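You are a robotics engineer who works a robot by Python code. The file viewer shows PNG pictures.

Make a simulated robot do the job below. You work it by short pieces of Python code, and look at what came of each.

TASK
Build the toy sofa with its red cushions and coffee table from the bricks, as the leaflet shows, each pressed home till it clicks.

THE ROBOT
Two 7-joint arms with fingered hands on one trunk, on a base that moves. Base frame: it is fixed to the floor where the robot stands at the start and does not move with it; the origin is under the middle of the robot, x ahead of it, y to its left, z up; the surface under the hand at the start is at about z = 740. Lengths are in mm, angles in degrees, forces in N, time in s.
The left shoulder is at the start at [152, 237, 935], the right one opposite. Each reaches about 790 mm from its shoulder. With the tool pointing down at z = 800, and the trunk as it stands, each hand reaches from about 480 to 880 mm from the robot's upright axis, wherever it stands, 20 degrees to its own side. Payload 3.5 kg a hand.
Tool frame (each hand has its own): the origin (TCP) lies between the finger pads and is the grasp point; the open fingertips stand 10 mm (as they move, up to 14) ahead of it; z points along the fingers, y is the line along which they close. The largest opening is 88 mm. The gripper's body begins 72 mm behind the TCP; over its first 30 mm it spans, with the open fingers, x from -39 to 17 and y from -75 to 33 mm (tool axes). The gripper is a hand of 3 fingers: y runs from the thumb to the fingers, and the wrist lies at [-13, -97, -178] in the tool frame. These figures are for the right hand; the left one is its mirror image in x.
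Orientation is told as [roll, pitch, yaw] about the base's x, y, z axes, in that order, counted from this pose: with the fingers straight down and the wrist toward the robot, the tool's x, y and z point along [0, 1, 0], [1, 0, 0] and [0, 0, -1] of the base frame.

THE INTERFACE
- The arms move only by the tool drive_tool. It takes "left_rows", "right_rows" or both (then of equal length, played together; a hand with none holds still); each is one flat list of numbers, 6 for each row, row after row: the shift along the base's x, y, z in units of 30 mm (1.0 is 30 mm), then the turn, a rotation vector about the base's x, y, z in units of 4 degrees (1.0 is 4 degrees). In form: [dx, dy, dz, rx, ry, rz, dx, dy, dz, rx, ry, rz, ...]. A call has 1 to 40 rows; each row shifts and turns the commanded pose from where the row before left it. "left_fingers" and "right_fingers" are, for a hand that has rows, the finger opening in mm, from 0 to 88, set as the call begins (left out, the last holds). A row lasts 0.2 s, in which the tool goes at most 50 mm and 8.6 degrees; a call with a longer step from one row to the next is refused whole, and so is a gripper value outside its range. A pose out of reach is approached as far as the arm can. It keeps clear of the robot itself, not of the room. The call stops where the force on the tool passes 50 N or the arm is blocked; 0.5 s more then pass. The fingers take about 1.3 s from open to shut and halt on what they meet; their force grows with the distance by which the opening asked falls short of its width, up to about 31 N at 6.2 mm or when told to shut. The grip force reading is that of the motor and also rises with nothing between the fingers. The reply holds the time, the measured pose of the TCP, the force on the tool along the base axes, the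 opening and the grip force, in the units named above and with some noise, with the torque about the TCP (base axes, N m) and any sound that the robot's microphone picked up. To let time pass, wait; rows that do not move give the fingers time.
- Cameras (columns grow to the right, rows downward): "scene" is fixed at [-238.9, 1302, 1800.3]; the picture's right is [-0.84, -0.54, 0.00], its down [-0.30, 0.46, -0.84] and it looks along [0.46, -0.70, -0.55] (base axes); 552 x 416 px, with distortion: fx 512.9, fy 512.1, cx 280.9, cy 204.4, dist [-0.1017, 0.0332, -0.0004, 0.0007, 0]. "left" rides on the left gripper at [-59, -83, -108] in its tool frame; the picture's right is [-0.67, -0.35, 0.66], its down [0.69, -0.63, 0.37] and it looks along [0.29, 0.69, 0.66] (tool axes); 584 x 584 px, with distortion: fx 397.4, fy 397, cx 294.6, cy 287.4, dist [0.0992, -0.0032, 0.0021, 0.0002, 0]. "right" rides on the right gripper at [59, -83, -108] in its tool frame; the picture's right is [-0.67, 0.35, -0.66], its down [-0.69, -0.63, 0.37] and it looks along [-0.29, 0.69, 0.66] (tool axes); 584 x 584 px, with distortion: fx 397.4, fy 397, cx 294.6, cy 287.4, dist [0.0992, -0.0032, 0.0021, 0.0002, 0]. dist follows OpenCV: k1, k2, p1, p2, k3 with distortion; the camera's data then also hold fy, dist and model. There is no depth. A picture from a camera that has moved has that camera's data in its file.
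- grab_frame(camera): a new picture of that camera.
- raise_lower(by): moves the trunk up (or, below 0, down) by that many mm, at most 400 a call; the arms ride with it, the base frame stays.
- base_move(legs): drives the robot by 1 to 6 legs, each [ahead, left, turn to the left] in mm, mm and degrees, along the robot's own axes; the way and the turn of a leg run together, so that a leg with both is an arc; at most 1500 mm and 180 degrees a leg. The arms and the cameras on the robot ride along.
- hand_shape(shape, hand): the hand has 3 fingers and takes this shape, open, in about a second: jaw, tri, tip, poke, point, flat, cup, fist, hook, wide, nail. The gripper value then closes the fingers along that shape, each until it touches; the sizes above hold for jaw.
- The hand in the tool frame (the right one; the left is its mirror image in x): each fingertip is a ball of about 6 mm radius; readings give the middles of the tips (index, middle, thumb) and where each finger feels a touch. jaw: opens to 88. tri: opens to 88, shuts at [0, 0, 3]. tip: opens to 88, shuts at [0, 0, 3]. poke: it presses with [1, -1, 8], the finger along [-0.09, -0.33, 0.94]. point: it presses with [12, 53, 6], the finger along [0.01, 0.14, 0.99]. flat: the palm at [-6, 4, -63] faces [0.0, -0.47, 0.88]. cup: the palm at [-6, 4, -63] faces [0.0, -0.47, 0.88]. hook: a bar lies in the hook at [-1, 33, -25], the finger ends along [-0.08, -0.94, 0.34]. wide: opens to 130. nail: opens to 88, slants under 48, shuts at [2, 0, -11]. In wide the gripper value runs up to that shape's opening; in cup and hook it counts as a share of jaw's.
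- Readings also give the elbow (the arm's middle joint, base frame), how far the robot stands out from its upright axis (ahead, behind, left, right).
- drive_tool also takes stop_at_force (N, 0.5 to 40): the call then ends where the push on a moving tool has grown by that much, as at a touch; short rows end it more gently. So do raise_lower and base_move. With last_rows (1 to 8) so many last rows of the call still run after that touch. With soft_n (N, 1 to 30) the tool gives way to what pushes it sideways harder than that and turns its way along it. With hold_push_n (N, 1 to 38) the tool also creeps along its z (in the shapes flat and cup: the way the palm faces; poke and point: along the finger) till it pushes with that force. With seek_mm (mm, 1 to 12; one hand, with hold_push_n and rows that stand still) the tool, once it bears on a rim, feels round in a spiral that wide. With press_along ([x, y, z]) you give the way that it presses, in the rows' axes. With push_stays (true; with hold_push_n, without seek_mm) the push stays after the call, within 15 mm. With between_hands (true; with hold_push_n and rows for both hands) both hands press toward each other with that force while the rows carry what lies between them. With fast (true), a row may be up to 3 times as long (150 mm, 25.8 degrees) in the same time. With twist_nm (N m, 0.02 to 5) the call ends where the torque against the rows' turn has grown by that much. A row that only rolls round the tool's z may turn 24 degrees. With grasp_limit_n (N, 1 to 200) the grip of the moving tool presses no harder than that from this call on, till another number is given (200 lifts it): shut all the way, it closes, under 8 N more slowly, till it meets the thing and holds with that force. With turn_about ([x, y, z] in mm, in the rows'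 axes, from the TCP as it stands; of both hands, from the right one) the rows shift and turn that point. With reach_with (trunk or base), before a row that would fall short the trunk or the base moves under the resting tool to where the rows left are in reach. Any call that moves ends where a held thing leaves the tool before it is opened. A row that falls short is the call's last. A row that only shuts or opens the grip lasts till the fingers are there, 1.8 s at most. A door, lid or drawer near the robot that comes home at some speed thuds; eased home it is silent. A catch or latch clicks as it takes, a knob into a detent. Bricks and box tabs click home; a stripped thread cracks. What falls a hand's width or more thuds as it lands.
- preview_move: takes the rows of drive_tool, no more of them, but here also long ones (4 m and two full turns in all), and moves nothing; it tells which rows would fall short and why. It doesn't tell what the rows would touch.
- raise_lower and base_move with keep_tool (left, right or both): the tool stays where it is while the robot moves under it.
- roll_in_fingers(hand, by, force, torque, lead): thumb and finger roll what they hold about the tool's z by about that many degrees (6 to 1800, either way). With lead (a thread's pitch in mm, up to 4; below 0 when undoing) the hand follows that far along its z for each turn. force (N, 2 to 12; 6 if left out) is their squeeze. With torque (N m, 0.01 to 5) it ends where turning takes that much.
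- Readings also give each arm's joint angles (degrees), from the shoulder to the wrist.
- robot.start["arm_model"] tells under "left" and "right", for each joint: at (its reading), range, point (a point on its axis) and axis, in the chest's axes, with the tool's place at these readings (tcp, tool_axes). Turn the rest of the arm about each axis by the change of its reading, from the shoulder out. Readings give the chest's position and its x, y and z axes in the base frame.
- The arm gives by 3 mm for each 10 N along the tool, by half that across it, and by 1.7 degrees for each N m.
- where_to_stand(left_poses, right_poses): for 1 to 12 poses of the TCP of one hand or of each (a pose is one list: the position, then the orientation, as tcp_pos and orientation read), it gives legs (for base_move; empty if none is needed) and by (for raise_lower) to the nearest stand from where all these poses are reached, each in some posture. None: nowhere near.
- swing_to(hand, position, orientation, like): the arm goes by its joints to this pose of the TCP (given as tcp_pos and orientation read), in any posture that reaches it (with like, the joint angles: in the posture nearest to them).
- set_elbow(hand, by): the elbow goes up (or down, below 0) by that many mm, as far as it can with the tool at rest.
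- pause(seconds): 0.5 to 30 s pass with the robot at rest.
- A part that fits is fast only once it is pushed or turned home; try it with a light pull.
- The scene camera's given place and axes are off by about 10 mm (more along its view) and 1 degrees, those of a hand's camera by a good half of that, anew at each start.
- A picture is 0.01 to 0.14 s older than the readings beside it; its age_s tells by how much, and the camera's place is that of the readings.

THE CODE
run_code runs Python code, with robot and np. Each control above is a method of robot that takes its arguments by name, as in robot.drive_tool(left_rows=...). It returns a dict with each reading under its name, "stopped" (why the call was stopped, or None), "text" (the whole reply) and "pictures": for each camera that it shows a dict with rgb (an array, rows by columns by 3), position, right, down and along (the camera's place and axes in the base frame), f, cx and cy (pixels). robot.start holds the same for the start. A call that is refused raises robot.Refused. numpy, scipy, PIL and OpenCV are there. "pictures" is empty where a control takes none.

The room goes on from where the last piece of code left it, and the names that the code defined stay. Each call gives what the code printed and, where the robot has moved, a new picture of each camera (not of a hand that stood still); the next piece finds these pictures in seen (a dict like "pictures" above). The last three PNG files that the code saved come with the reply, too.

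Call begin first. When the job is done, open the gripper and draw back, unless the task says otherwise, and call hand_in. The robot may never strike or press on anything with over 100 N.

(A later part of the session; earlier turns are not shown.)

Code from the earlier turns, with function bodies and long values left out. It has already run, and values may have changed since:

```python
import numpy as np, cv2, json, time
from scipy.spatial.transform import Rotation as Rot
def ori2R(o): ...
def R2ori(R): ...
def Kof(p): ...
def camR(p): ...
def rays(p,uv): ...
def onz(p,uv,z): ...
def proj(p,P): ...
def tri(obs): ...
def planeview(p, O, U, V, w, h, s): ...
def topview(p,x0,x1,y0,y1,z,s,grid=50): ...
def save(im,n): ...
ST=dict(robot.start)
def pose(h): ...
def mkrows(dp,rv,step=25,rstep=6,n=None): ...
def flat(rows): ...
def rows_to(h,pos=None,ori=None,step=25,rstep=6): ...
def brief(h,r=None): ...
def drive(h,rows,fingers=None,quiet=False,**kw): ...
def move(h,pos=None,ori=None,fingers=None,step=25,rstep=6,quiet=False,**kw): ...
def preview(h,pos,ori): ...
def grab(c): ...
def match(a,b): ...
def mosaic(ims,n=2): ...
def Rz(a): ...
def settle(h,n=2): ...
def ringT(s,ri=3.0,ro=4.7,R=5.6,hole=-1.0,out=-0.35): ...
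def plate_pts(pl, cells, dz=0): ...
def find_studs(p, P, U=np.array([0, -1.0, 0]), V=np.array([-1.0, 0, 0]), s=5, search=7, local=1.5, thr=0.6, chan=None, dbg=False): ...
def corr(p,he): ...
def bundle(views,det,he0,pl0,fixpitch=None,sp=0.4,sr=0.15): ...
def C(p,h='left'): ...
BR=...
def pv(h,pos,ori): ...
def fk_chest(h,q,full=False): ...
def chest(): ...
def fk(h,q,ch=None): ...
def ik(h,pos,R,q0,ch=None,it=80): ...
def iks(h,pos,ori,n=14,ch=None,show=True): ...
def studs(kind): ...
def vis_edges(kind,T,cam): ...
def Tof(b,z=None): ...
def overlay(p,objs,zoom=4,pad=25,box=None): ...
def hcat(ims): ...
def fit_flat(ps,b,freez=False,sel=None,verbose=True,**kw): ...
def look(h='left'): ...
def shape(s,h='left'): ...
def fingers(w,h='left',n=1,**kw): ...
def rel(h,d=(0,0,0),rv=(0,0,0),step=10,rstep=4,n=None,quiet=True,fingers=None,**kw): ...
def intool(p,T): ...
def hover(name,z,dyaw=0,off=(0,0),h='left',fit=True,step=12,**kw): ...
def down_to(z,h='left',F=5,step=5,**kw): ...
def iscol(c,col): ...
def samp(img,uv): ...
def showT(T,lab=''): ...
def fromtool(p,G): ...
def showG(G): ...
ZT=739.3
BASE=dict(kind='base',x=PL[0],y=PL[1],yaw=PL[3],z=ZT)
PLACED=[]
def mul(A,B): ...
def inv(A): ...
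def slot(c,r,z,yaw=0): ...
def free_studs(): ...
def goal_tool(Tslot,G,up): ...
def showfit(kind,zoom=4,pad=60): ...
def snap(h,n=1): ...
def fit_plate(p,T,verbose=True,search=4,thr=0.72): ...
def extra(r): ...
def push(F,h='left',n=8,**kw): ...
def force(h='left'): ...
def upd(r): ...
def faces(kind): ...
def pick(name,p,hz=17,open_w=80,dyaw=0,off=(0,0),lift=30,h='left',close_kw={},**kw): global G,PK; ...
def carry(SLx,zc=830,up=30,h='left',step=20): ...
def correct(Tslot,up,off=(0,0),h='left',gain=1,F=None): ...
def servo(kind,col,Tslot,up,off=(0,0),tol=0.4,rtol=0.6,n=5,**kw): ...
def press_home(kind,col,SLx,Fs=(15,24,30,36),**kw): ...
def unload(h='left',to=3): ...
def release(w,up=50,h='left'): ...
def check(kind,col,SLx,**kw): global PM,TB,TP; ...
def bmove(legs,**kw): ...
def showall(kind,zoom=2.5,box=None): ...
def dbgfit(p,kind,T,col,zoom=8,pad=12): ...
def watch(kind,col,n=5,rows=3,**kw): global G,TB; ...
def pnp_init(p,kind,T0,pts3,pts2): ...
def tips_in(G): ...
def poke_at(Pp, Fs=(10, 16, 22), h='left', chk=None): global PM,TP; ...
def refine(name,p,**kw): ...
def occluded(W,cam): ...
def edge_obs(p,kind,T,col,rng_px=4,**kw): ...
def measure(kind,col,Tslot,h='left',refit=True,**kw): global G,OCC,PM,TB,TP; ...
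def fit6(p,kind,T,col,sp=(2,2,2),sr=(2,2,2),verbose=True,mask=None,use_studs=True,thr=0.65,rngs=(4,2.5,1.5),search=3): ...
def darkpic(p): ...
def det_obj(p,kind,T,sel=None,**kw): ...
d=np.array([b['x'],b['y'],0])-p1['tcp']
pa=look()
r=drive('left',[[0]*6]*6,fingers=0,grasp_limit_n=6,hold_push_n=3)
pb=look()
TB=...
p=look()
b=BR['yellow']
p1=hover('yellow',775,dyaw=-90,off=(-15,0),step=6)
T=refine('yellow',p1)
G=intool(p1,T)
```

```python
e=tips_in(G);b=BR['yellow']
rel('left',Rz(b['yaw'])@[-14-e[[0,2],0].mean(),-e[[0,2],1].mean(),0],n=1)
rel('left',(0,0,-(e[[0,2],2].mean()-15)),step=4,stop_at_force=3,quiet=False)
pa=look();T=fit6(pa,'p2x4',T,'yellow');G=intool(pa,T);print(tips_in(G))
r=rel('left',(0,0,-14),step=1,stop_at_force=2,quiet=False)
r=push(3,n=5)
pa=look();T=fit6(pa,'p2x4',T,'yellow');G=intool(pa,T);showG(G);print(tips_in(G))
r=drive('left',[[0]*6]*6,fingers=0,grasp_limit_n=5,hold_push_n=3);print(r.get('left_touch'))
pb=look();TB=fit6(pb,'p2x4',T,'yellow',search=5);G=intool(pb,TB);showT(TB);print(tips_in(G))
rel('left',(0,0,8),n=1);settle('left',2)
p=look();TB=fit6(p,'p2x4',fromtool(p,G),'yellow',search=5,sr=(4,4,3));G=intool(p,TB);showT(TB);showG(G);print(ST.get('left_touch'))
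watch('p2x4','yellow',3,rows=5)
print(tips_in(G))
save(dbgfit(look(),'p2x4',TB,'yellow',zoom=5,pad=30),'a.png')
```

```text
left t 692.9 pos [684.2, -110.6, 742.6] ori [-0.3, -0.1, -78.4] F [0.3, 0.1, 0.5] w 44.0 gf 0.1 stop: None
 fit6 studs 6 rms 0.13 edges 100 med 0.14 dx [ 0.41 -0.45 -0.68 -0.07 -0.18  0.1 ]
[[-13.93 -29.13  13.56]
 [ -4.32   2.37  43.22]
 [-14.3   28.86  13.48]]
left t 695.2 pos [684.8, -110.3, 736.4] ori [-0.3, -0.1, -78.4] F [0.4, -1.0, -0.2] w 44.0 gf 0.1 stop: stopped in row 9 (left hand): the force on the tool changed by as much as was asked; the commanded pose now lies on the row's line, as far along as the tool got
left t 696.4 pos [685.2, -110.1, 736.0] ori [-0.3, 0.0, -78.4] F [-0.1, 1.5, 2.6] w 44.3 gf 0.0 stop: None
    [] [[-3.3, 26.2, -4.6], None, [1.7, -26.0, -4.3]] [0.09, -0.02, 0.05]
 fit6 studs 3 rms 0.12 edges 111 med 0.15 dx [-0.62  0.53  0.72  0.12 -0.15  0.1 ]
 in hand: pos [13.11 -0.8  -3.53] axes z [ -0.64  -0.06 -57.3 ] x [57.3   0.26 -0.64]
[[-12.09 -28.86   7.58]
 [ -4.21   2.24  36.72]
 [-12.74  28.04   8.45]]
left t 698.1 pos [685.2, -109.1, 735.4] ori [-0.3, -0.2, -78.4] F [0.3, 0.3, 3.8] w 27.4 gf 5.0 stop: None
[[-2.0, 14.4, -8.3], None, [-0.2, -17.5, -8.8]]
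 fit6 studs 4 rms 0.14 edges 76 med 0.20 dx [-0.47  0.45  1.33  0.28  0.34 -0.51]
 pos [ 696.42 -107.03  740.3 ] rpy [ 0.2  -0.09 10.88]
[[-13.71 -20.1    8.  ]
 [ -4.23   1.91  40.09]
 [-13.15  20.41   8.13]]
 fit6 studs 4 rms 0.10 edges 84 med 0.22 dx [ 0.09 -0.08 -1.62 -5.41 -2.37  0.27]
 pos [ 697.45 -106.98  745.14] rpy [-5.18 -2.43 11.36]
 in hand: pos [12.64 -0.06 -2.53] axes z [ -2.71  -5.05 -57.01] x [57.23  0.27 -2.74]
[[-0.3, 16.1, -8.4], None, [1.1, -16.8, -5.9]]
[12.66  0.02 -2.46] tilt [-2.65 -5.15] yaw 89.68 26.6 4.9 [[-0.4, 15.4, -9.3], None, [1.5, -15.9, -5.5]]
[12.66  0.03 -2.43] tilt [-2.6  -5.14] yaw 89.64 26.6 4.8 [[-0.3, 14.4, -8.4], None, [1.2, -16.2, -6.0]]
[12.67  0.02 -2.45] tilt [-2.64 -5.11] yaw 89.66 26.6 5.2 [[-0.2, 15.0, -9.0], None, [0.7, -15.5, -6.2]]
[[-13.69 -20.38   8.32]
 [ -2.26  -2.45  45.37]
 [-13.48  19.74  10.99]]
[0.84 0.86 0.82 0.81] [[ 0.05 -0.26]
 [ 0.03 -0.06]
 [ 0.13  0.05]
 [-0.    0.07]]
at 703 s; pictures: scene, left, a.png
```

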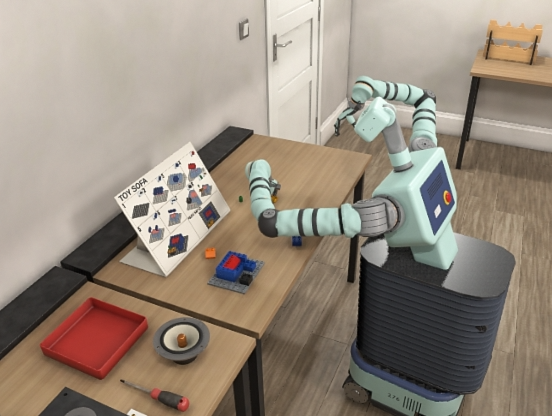

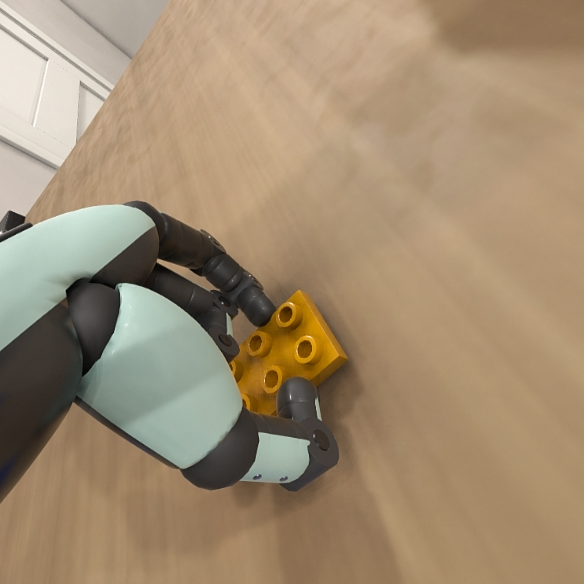

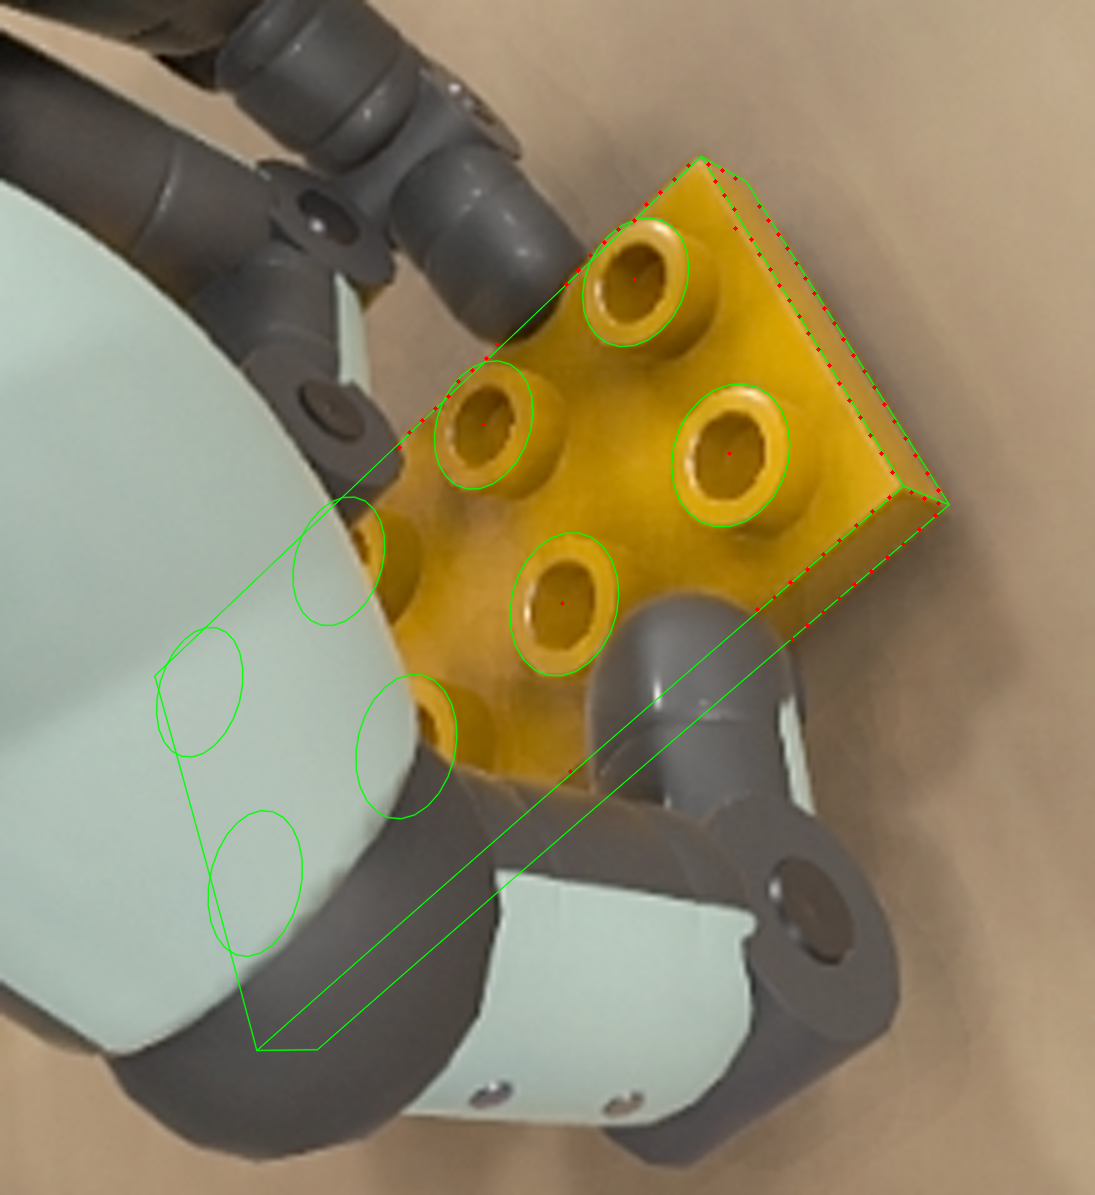

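```python
rel('left',(0,0,16),step=6);watch('p2x4','yellow',1)
SL=slot(2.5,6.5,19.2,90)
Tt=goal_tool(SL,G,30);print(Tt[1],R2ori(Tt[0]))
move('left',[640,-20,785],Tt[0],step=8,rstep=3);watch('p2x4','yellow',1)
bmove([[-130,0,0],[0,150,0]]);watch('p2x4','yellow',1)
Tt=goal_tool(SL,G,32);pv('left',Tt[1],R2ori(Tt[0]))
p0=pose('left')[0];move('left',[p0[0]-20,p0[1]+40,Tt[1][2]],Tt[0],step=8,quiet=True)
move('left',Tt[1]-Rz(BASE['yaw'])@[6,0,0],Tt[0],step=10,stop_at_force=4);settle('left');print(ST['left_joint angles'])
E=measure('p2x4','yellow',SL)
save(showall('p2x4',zoom=2,box=[0,0,584,584]),'a.png')
```

```text
[12.55 -0.09 -2.53] tilt [-3.14 -5.66] yaw 89.59 26.8 4.8 [[-0.5, 15.3, -8.3], None, [1.1, -16.8, -6.5]]
[495.35 328.67 793.07] [-3.16  5.66 11.1 ]
left t 710.9 pos [640.3, -20.4, 786.5] ori [-2.9, 5.8, 10.4] F [-0.2, -0.4, 0.2] w 26.8 gf 5.0 stop: None
[12.72 -0.02 -2.43] tilt [-4.56 -6.12] yaw 89.45 26.8 5.4 [[1.3, 14.3, -8.1], None, [1.5, -17.2, -5.3]]
None [-84.7, 8.7, -0.4] [510.5, 132.1, 786.1] [-3.1, 5.8, 11.0] []
[12.85  0.23 -2.52] tilt [-5.34 -6.52] yaw 89.27 26.8 4.9 [[0.8, 14.4, -8.7], None, [1.9, -16.9, -4.9]]
left [495.2  328.28 795.63] [-5.39  6.54 11.42] every row is in reach
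left t 723.1 pos [489.5, 326.2, 794.2] ori [-5.4, 6.5, 11.4] F [-0.6, 0.6, -0.8] w 26.9 gf 5.3 stop: None
[92.2, 98.4, -64.4, 118.6, 97.4, -76.1, 85.7]
 plate n 38 (out 0) rms 0.15 pos [544.37 317.92 739.1 ] rpy [-0.   -0.06 10.63]
 fit6 studs 4 rms 0.15 edges 73 med 0.25 dx [-0.43 -0.06  0.36  0.71 -0.82 -1.18]
 ERR in slot frame [-1.12  5.33 31.72] rot [ 0.88 -0.84 -1.12] | tcp [488.32 325.93 794.73] G [12.44  0.2  -2.85]
at 724 s; pictures: scene, right, left, a.png
```

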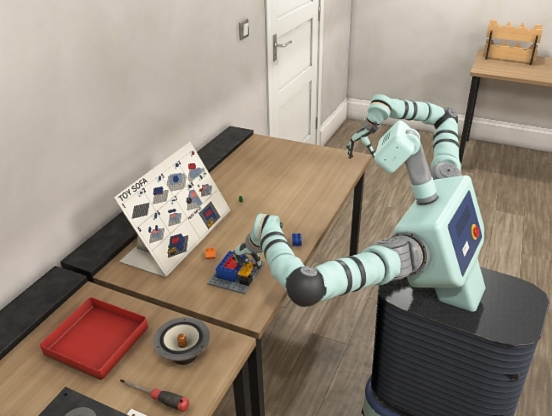

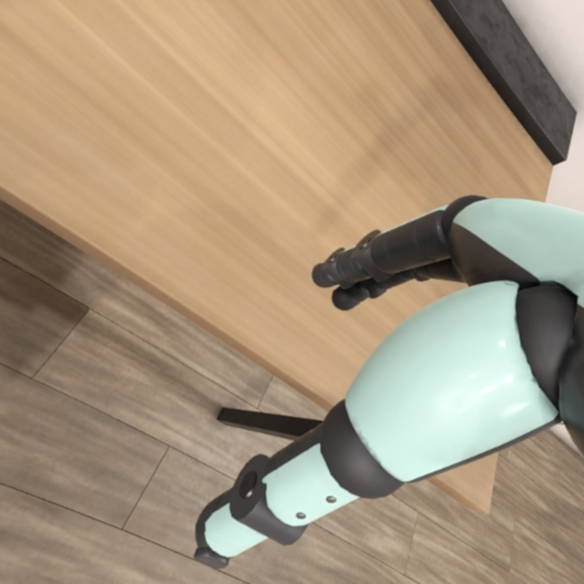

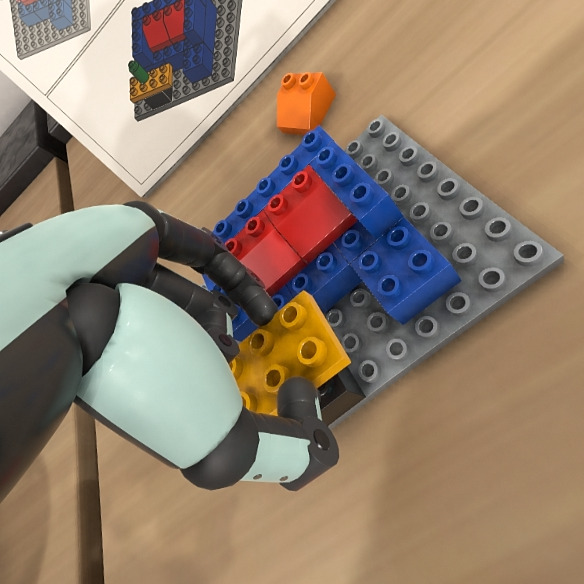

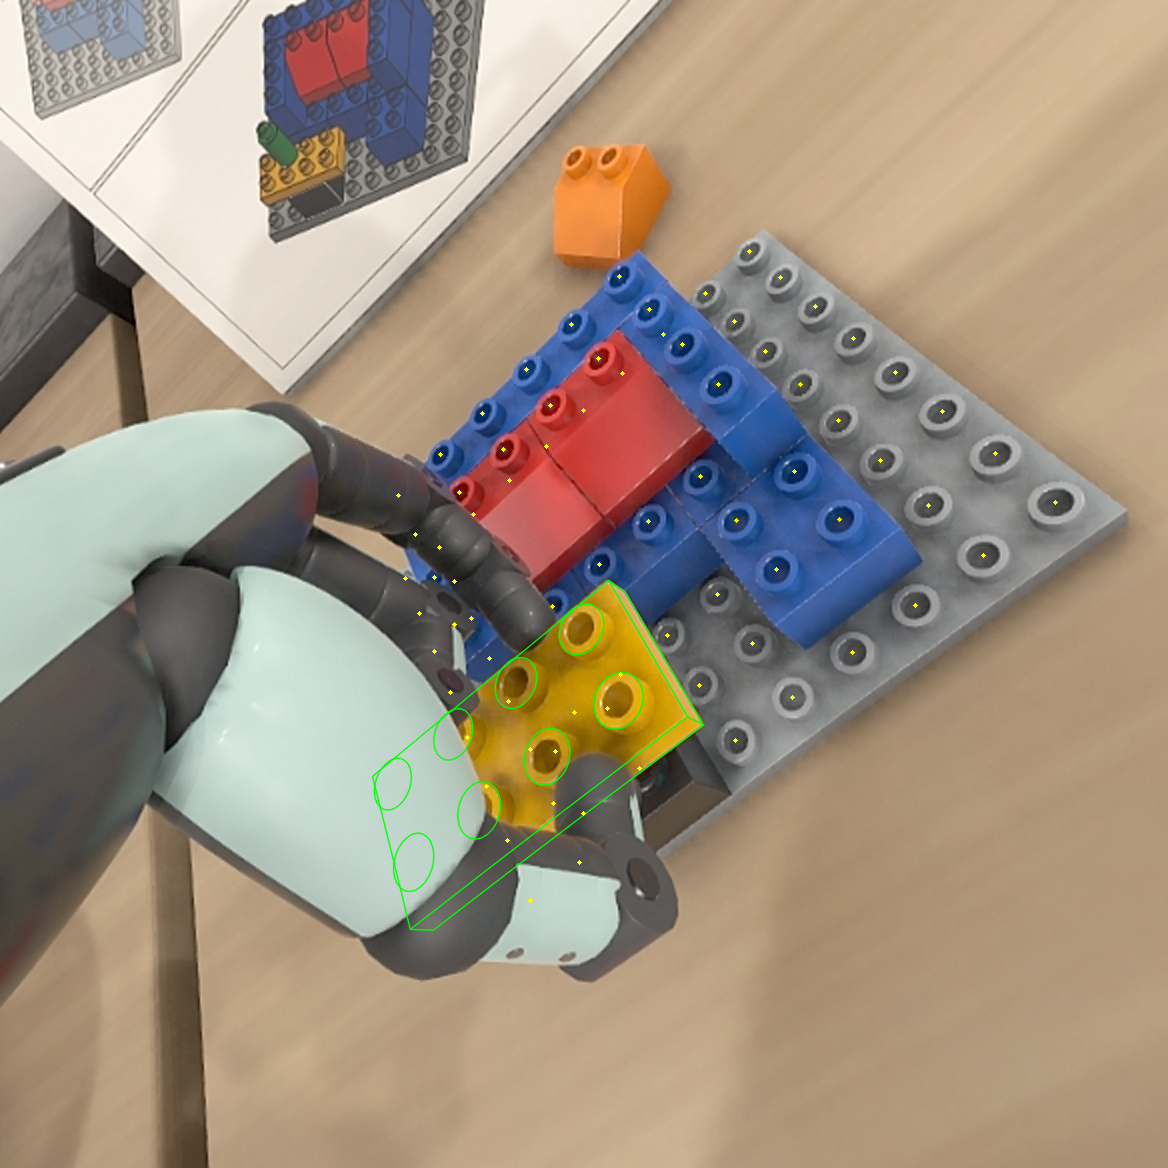

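```python
E=servo('p2x4','yellow',SL,16,(0,0),tol=0.8,n=1);print(ST.get('left_touch'),ST['left_force'])
E=servo('p2x4','yellow',SL,9,(0,0),tol=0.8,n=1);print(ST.get('left_touch'),ST['left_force'])
E=servo('p2x4','yellow',SL,6,(0,0),tol=0.35,rtol=0.9,n=4);print(ST.get('left_touch'),ST['left_force'])
save(dbgfit(PM,'p2x4',TB,'yellow',zoom=5,pad=40),'a.png')
```

```text
plate n 36 (out 0) rms 0.14 pos [544.68 318.09 738.94] rpy [ 0.07 -0.06 10.63]
 fit6 studs 4 rms 0.14 edges 71 med 0.21 dx [ 0.   -0.04  0.08 -0.12 -0.47 -0.13]
 ERR in slot frame [-0.78 -0.22 16.66] rot [ 0.04 -0.28 -0.41] | tcp [494.22 327.39 779.69] G [12.47  0.24 -2.93]
[[-0.1, 15.1, -7.3], None, [1.7, -16.0, -5.4]] [-0.2, -0.1, 0.5]
 plate n 34 (out 0) rms 0.14 pos [544.97 317.71 739.39] rpy [-0.08 -0.04 10.65]
 fit6 studs 4 rms 0.14 edges 73 med 0.19 dx [ 0.06 -0.05 -0.08  0.13 -0.23  0.  ]
 ERR in slot frame [0.82 0.07 9.55] rot [ 0.22 -0.51  0.07] | tcp [494.   328.55 773.07] G [12.55  0.29 -2.86]
[[0.0, 15.1, -7.5], None, [2.3, -15.7, -4.5]] [-0.2, 1.2, 0.7]
 plate n 36 (out 0) rms 0.16 pos [545.09 317.84 739.72] rpy [ 0.02 -0.08 10.62]
 fit6 studs 4 rms 0.15 edges 73 med 0.15 dx [-0.38  0.41  0.36  1.83 -0.41  2.93]
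 ERR in slot frame [-0.01 -0.13  5.66] rot [ 1.57 -0.23  3.  ] | tcp [494.95 328.29 769.3 ] G [12.18 -0.29 -3.13]
 plate n 34 (out 0) rms 0.16 pos [544.87 317.75 739.01] rpy [-0.05 -0.03 10.7 ]
 fit6 studs 4 rms 0.16 edges 77 med 0.13 dx [-0.03 -0.05  0.13  0.   -0.75 -0.06]
 ERR in slot frame [-0.32 -0.06  6.26] rot [ 0.69 -0.87  1.08] | tcp [494.31 327.74 769.11] G [12.19 -0.25 -3.27]
 plate n 33 (out 0) rms 0.16 pos [546.7  317.64 740.38] rpy [-0.03 -0.2  10.65]
 fit6 studs 4 rms 0.13 edges 77 med 0.14 dx [ 0.34  0.34 -0.4  -1.99 -0.73 -1.44]
 ERR in slot frame [0.18 0.19 5.74] rot [-1.98 -1.07 -1.18] | tcp [495.85 327.7  770.33] G [12.63 -0.44 -2.91]
 plate n 33 (out 0) rms 0.16 pos [545.82 318.31 739.61] rpy [ 0.04 -0.09 10.7 ]
 fit6 studs 4 rms 0.15 edges 79 med 0.09 dx [ 0.02 -0.01 -0.05 -0.02 -0.12 -0.  ]
 ERR in slot frame [ 0.2  -0.06  5.98] rot [-0.63 -0.65 -0.71] | tcp [495.33 328.34 770.08] G [12.66 -0.42 -2.87]
[[0.2, 14.8, -8.8], None, [2.1, -17.2, -5.3]] [-0.4, -0.3, 0.0]
[0.8  0.84 0.72 0.81] [[-0.    0.03]
 [ 0.16 -0.05]
 [ 0.28  0.05]
 [-0.27  0.1 ]]
at 730 s; pictures: scene, left, a.png
```

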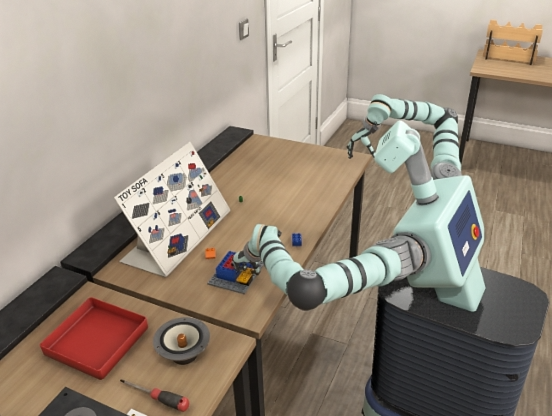

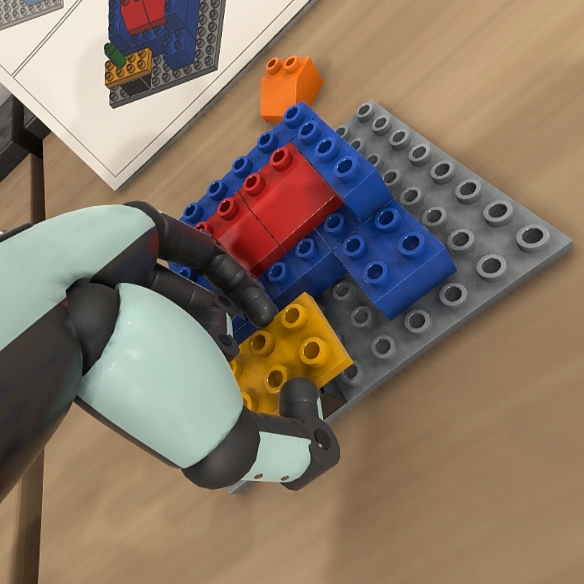

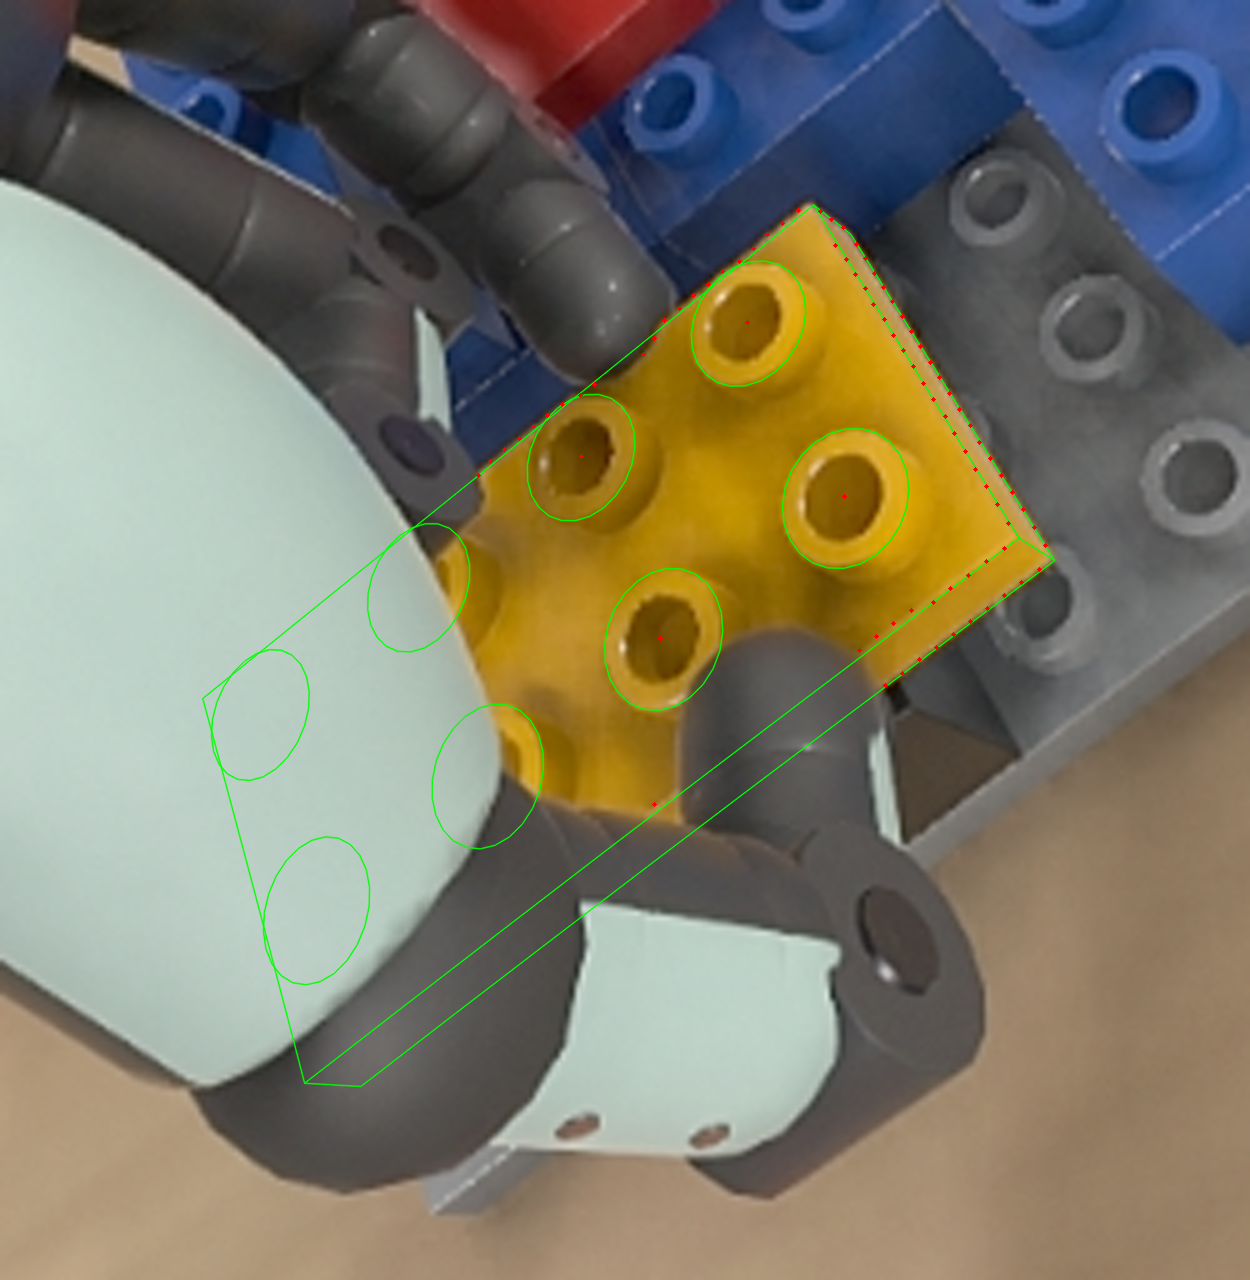

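```python
r=rel('left',(0,0,-6),step=0.8,stop_at_force=2,quiet=False)
E=measure('p2x4','yellow',SL);print(ST.get('left_touch'))
if np.abs(E[1][:2]).max()<0.8:
    r=push(3,press_along=[0,0,-1],n=6);E=measure('p2x4','yellow',SL)
save(dbgfit(PM,'p2x4',TB,'yellow',zoom=5,pad=40),'a.png')
```

```text
left t 732.0 pos [494.1, 329.0, 767.1] ori [-8.4, 5.3, 10.3] F [0.6, -0.7, -1.3] w 26.0 gf 5.1 stop: stopped in row 6 (left hand): the force on the tool changed by as much as was asked; the commanded pose now lies on the row's line, as far along as the tool got
 plate n 34 (out 0) rms 0.16 pos [544.   317.78 738.71] rpy [-0.07  0.03 10.31]
 fit6 studs 4 rms 0.14 edges 60 med 0.17 dx [ 0.08 -0.01  1.15 -0.55 -5.63  0.06]
 ERR in slot frame [-0.   -0.19  3.94] rot [-1.19 -6.28 -0.27] | tcp [493.93 327.62 766.03] G [12.93 -0.5  -4.1 ]
[[0.3, 14.4, -8.6], None, [2.6, -16.3, -5.1]]
left t 733.5 pos [494.9, 329.5, 765.6] ori [-8.4, 5.2, 10.3] F [0.1, -1.5, 2.3] w 26.0 gf 4.9 stop: None
    [] [[0.9, 15.2, -7.1], None, [2.1, -17.3, -4.8]] [0.02, -0.01, 0.04]
 plate n 33 (out 0) rms 0.15 pos [544.29 319.45 738.62] rpy [-0.06 -0.08 10.26]
 fit6 studs 4 rms 0.14 edges 61 med 0.15 dx [-0.02 -0.1   0.77 -0.17 -1.81 -0.01]
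 ERR in slot frame [ 0.04 -0.13  4.15] rot [-1.43 -8.1  -0.23] | tcp [494.03 329.32 765.28] G [12.83 -0.48 -4.88]
[0.84 0.86 0.75 0.85] [[-0.03  0.05]
 [ 0.16 -0.06]
 [ 0.23  0.08]
 [-0.25  0.01]]
at 734 s; pictures: scene, left, a.png
```

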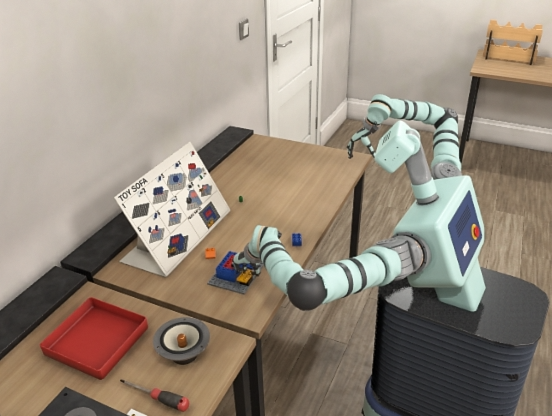

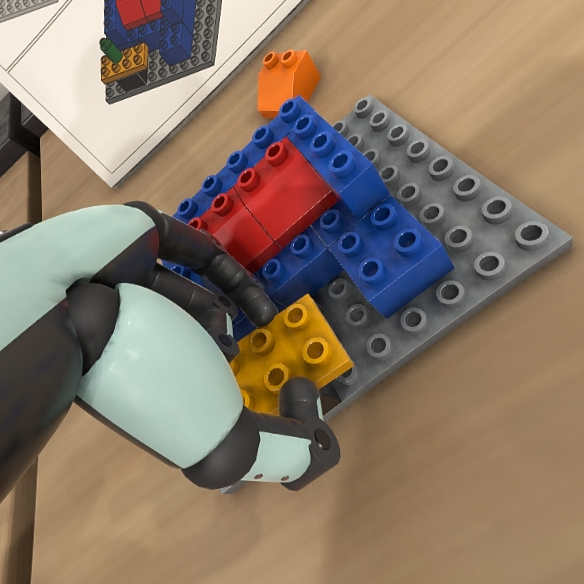

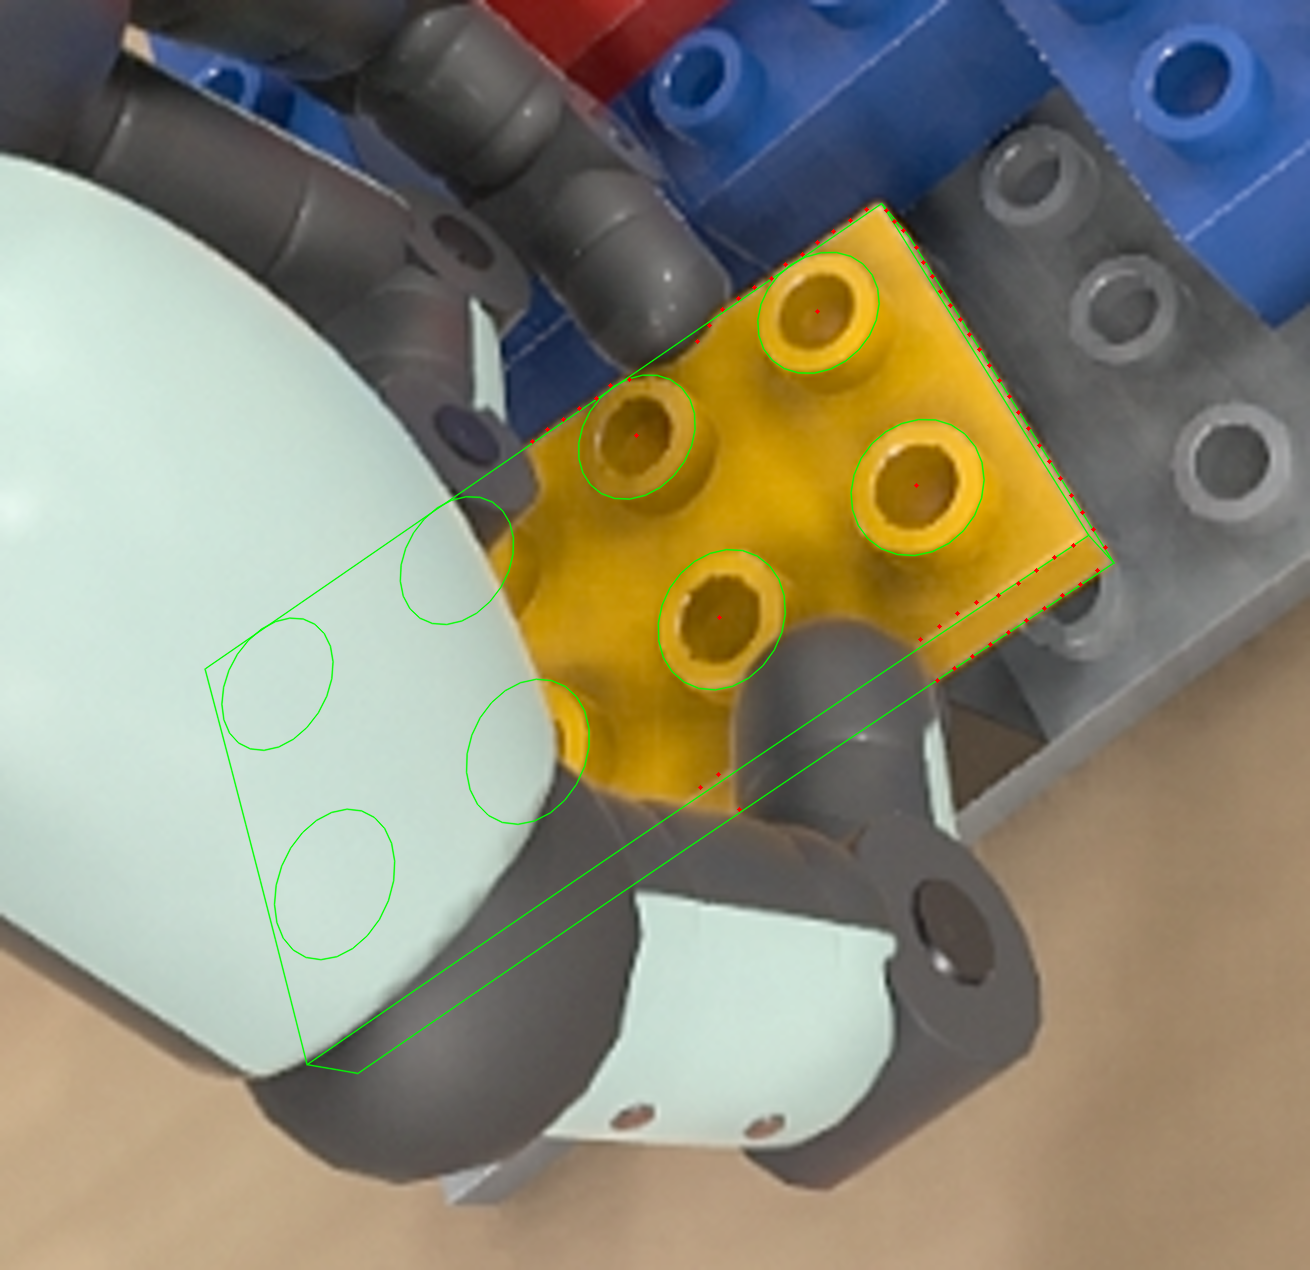

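```python
rel('left',(0,0,0.8),n=1);fingers(40,n=3);brief('left');print(ST.get('left_touch'))
E=check('p2x4','yellow',SL,sr=(4,6,3))
rel('left',(0,-1,15),step=3);rel('left',(0,0,45),step=8);settle('left')
E=check('p2x4','yellow',SL,sr=(4,6,3))
save(dbgfit(PM,'p2x4',TB,'yellow',zoom=5,pad=40),'a.png')
```

```text
left t 736.0 pos [494.6, 328.3, 765.7] ori [-8.4, 5.2, 10.3] F [0.3, -0.2, -0.2] w 39.6 gf 0.1 stop: None
None
 plate n 34 (out 0) rms 0.16 pos [548.58 319.61 740.21] rpy [-0.   -0.06  8.87]
 fit6 studs 3 rms 0.09 edges 66 med 0.09 dx [-0.56 -0.    4.04 -1.52 -8.09 -0.18]
 SEAT [-0.02 -0.11  4.08] [-1.52 -8.09 -0.18]
 plate n 44 (out 0) rms 0.13 pos [547.72 320.62 740.39] rpy [ 0.03 -0.04  8.93]
 fit6 studs 5 rms 0.08 edges 118 med 0.12 dx [-0.47 -0.08  4.07 -1.89 -8.02 -0.27]
 SEAT [ 0.07 -0.21  4.11] [-1.89 -8.02 -0.27]
[0.94 0.96 0.95 0.95 0.93] [[-0.    0.14]
 [ 0.02 -0.09]
 [ 0.07  0.07]
 [-0.1  -0.09]
 [-0.02  0.05]]
at 740 s; pictures: scene, left, a.png
```

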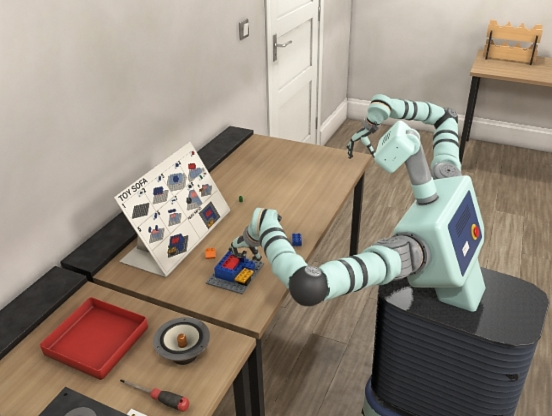

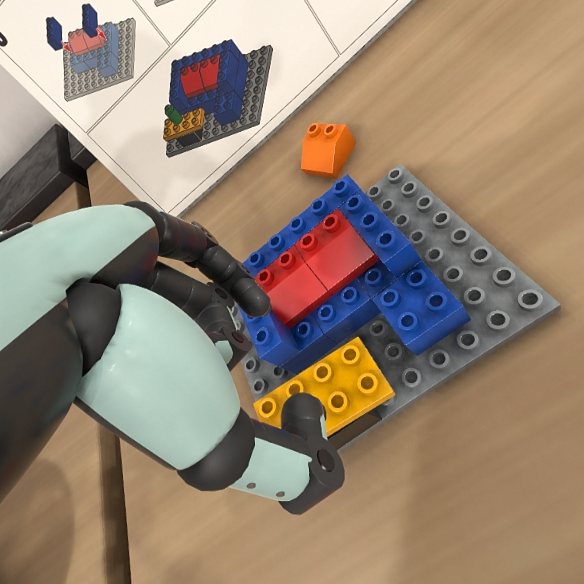

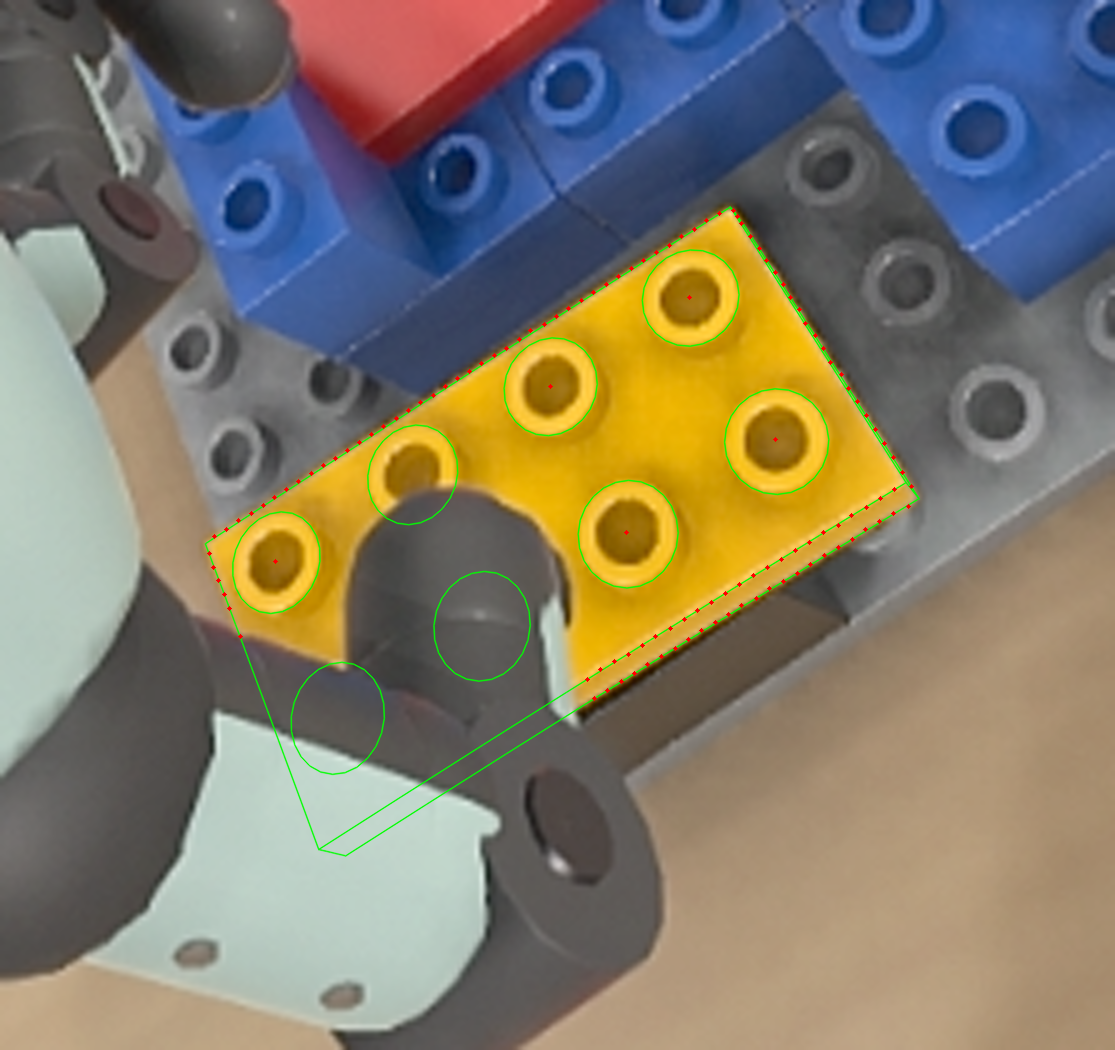

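```python
move('left',pose('left')[0]+[0,0,10],[0,0,BASE['yaw']],step=8,rstep=4,quiet=True)
r=shape('poke');print(r['left_fingertips']);settle('left')
ok=poke_at(SL[1]+[0,1.5,6.4+4],Fs=(8,13,18,22),chk=('p2x4','yellow',SL))
unload();rel('left',(0,0,50),step=8);settle('left')
E=check('p2x4','yellow',SL,sr=(4,4,3))
if ok: PLACED.append(('p2x4',SL))
save(dbgfit(PM,'p2x4',TB,'yellow',zoom=5,pad=40),'a.png')
```

```text
[[-0.6, 4.4, 3.0], [8.0, -2.1, -34.1], [-10.3, 1.8, -31.8]]
 plate n 42 (out 0) rms 0.14 pos [548.38 320.89 739.96] rpy [ 0.   -0.02  8.85]
 plate n 42 (out 0) rms 0.15 pos [548.46 319.44 738.91] rpy [ 0.01 -0.16  8.9 ]
 plate n 38 (out 0) rms 0.16 pos [547.88 319.65 738.39] rpy [-0.03 -0.08  8.91]
 tip rel. to target [ 0.19  0.18 17.78]
left t 749.6 pos [496.7, 346.6, 784.0] ori [-0.3, 0.1, 9.1] F [0.1, -0.3, 0.3] w 0.0 gf 0.1 stop: stopped in row 11 (left hand): the force on the tool changed by as much as was asked; the commanded pose now lies on the row's line, as far along as the tool got
left t 751.5 pos [495.2, 346.9, 783.5] ori [-0.2, -0.1, 9.2] F [1.3, 0.0, 8.8] w 0.0 gf 0.0 stop: None
    [] [[-4.2, 2.6, 8.2], None, None] [-0.04, -0.04, 0.01]
 plate n 36 (out 0) rms 0.16 pos [547.72 320.66 739.15] rpy [0.05 0.   8.77]
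 fit6 studs 4 rms 0.14 edges 141 med 0.08 dx [-0.11 -0.28  2.28 -2.12 -1.74 -0.24]
 SEAT [ 0.   -0.42  2.29] [-2.12 -1.74 -0.24]
left t 753.3 pos [495.7, 346.8, 779.4] ori [-0.3, -0.1, 9.2] F [0.7, 0.4, 12.2] w 0.0 gf 0.1 stop: None
    [] [[-4.0, 2.1, 8.0], None, None] [-0.06, -0.02, -0.02]
 plate n 35 (out 0) rms 0.17 pos [548.64 320.14 738.78] rpy [-0.1  -0.09  8.83]
 fit6 studs 4 rms 0.13 edges 134 med 0.12 dx [-0.09 -0.36  0.24 -0.84 -2.38 -0.12]
 SEAT [ 0.07 -0.41  0.25] [-0.84 -2.38 -0.12]
*** HEARD click at 755.4
left t 755.4 pos [495.3, 346.7, 779.0] ori [-0.3, -0.2, 9.2] F [-4.4, 2.3, 19.5] w 0.0 gf 0.1 stop: None heard=click
    ['heard: click'] [[-4.0, 3.0, 7.8], None, None] [-0.07, -0.03, 0.0]
 plate n 34 (out 0) rms 0.16 pos [548.96 318.99 739.17] rpy [-0.06 -0.08  8.73]
 fit6 studs 4 rms 0.13 edges 150 med 0.11 dx [ 0.01 -0.4  -0.41 -0.83  0.18 -0.13]
 SEAT [-0.01 -0.45 -0.41] [-0.83  0.18 -0.13]
  unloaded [ 1.08 -0.84  4.16]
 plate n 43 (out 0) rms 0.13 pos [551.86 321.16 739.76] rpy [ 0.11 -0.13  8.55]
 fit6 studs 8 rms 0.05 edges 173 med 0.07 dx [-0.08  0.02  0.23 -0.36  0.22 -0.12]
 SEAT [-0.09 -0.    0.23] [-0.36  0.22 -0.12]
[0.93 0.94 0.92 0.93 0.92 0.94 0.91 0.9 ] [[ 0.04  0.1 ]
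 [-0.04 -0.03]
 [ 0.04  0.07]
 [ 0.02 -0.05]
 [ 0.1   0.05]
 [-0.04  0.03]
 [ 0.   -0.03]
 [-0.04 -0.03]]
at 763 s; pictures: scene, left, a.png
```

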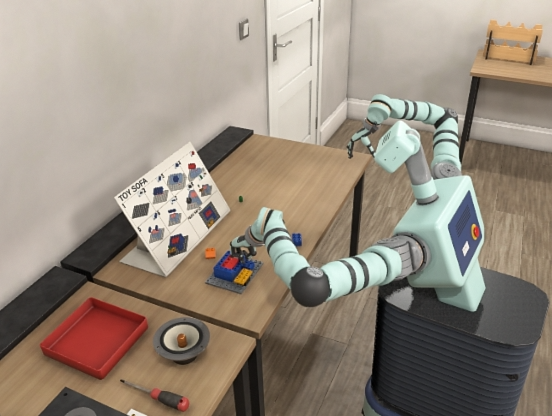

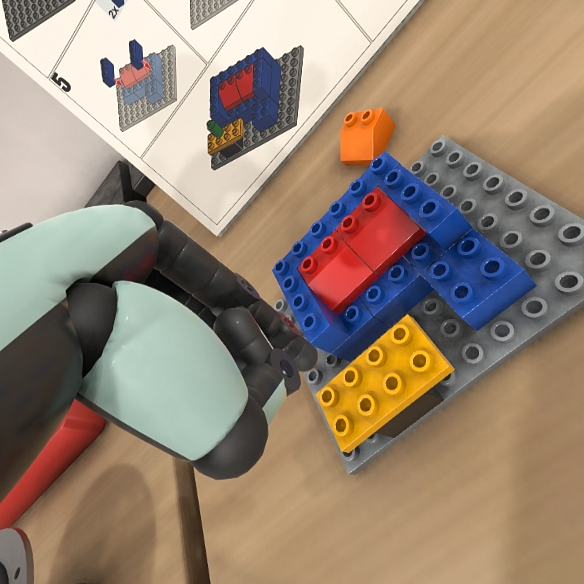

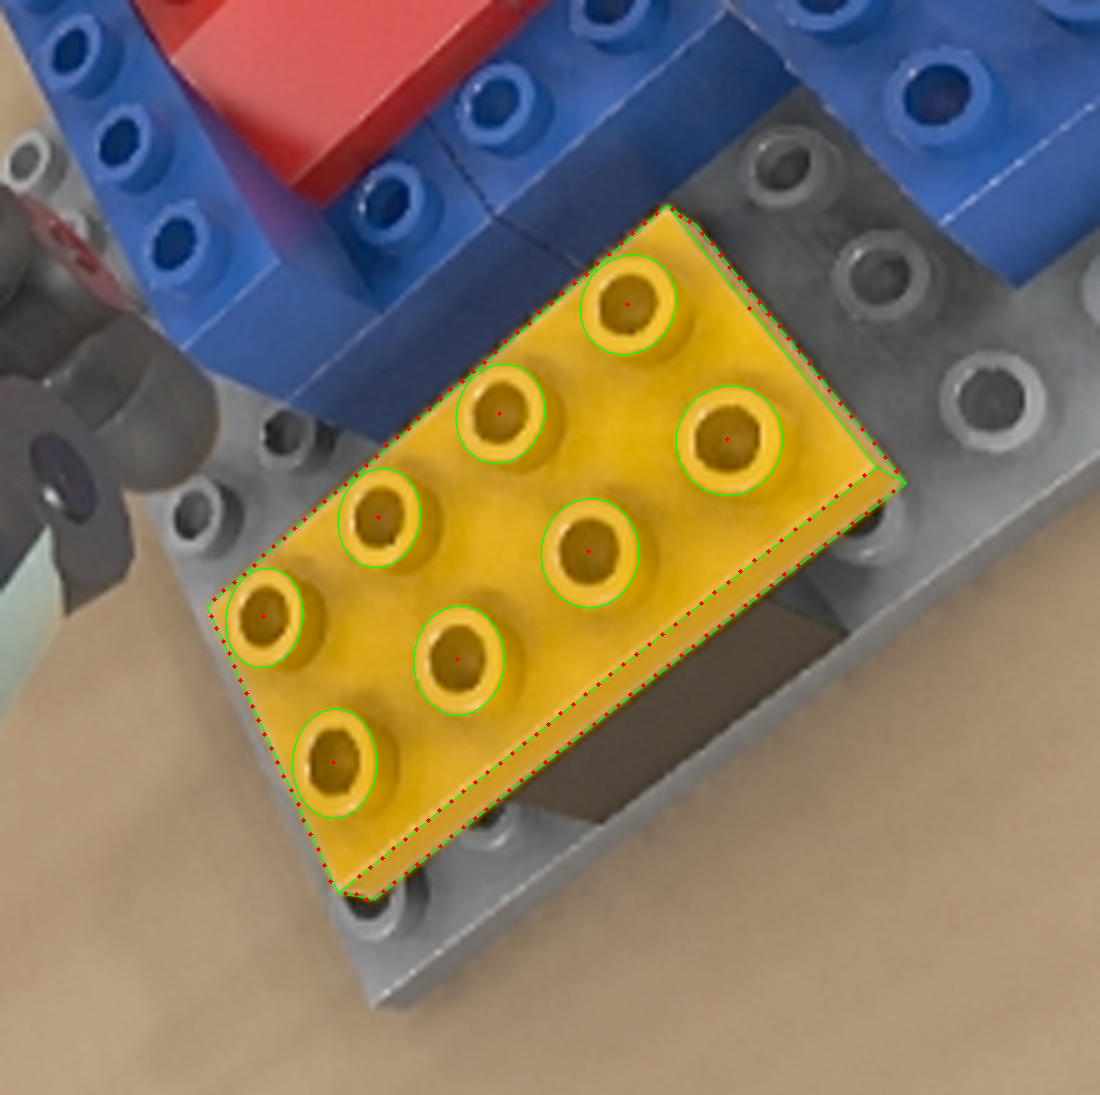

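```python
move('left',[520,200,860],[0,0,-10],step=18,rstep=5,quiet=True)
shape('tri');fingers(44,grasp_limit_n=7)
bmove([[0,-200,0],[170,0,0]])
b=BR['green'];b.update(yaw=0,z=ZT)
pv('left',[b['x'],b['y'],757],[0,0,0])
move('left',[b['x']-30,b['y']-10,850],[0,0,0],step=15,quiet=True);settle('left');p=look()
BR['green']=fit_flat([p],b)
p1=hover('green',795,step=8)
b=BR['green'];save(hcat([overlay(q,[(b['kind'],Tof(b))],zoom=8,pad=15) for q in (p,p1)]),'a.png')
```

```text
None [83.1, -193.5, -0.2] [689.8, 0.2, 860.2] [0.2, 0.3, -9.9] []
left [787.1041663825512, -42.71734127402303, 757] [0, 0, 0] every row is in reach
round x 787.74 y -42.87 yaw 0.00 z 739.30 n [1] rms 0.00
round x 786.82 y -43.86 yaw 0.00 z 739.30 n [1] rms 0.00
  tcp [787.27 -42.96 795.86] [-0.1, 0.0, -0.1] brick-tcp [-0.45 -0.9 ] q [101.4, 58.4, -63.5, 91.8, 85.2, -89.3, 85.0]
at 776 s; pictures: scene, right, left, a.png
```

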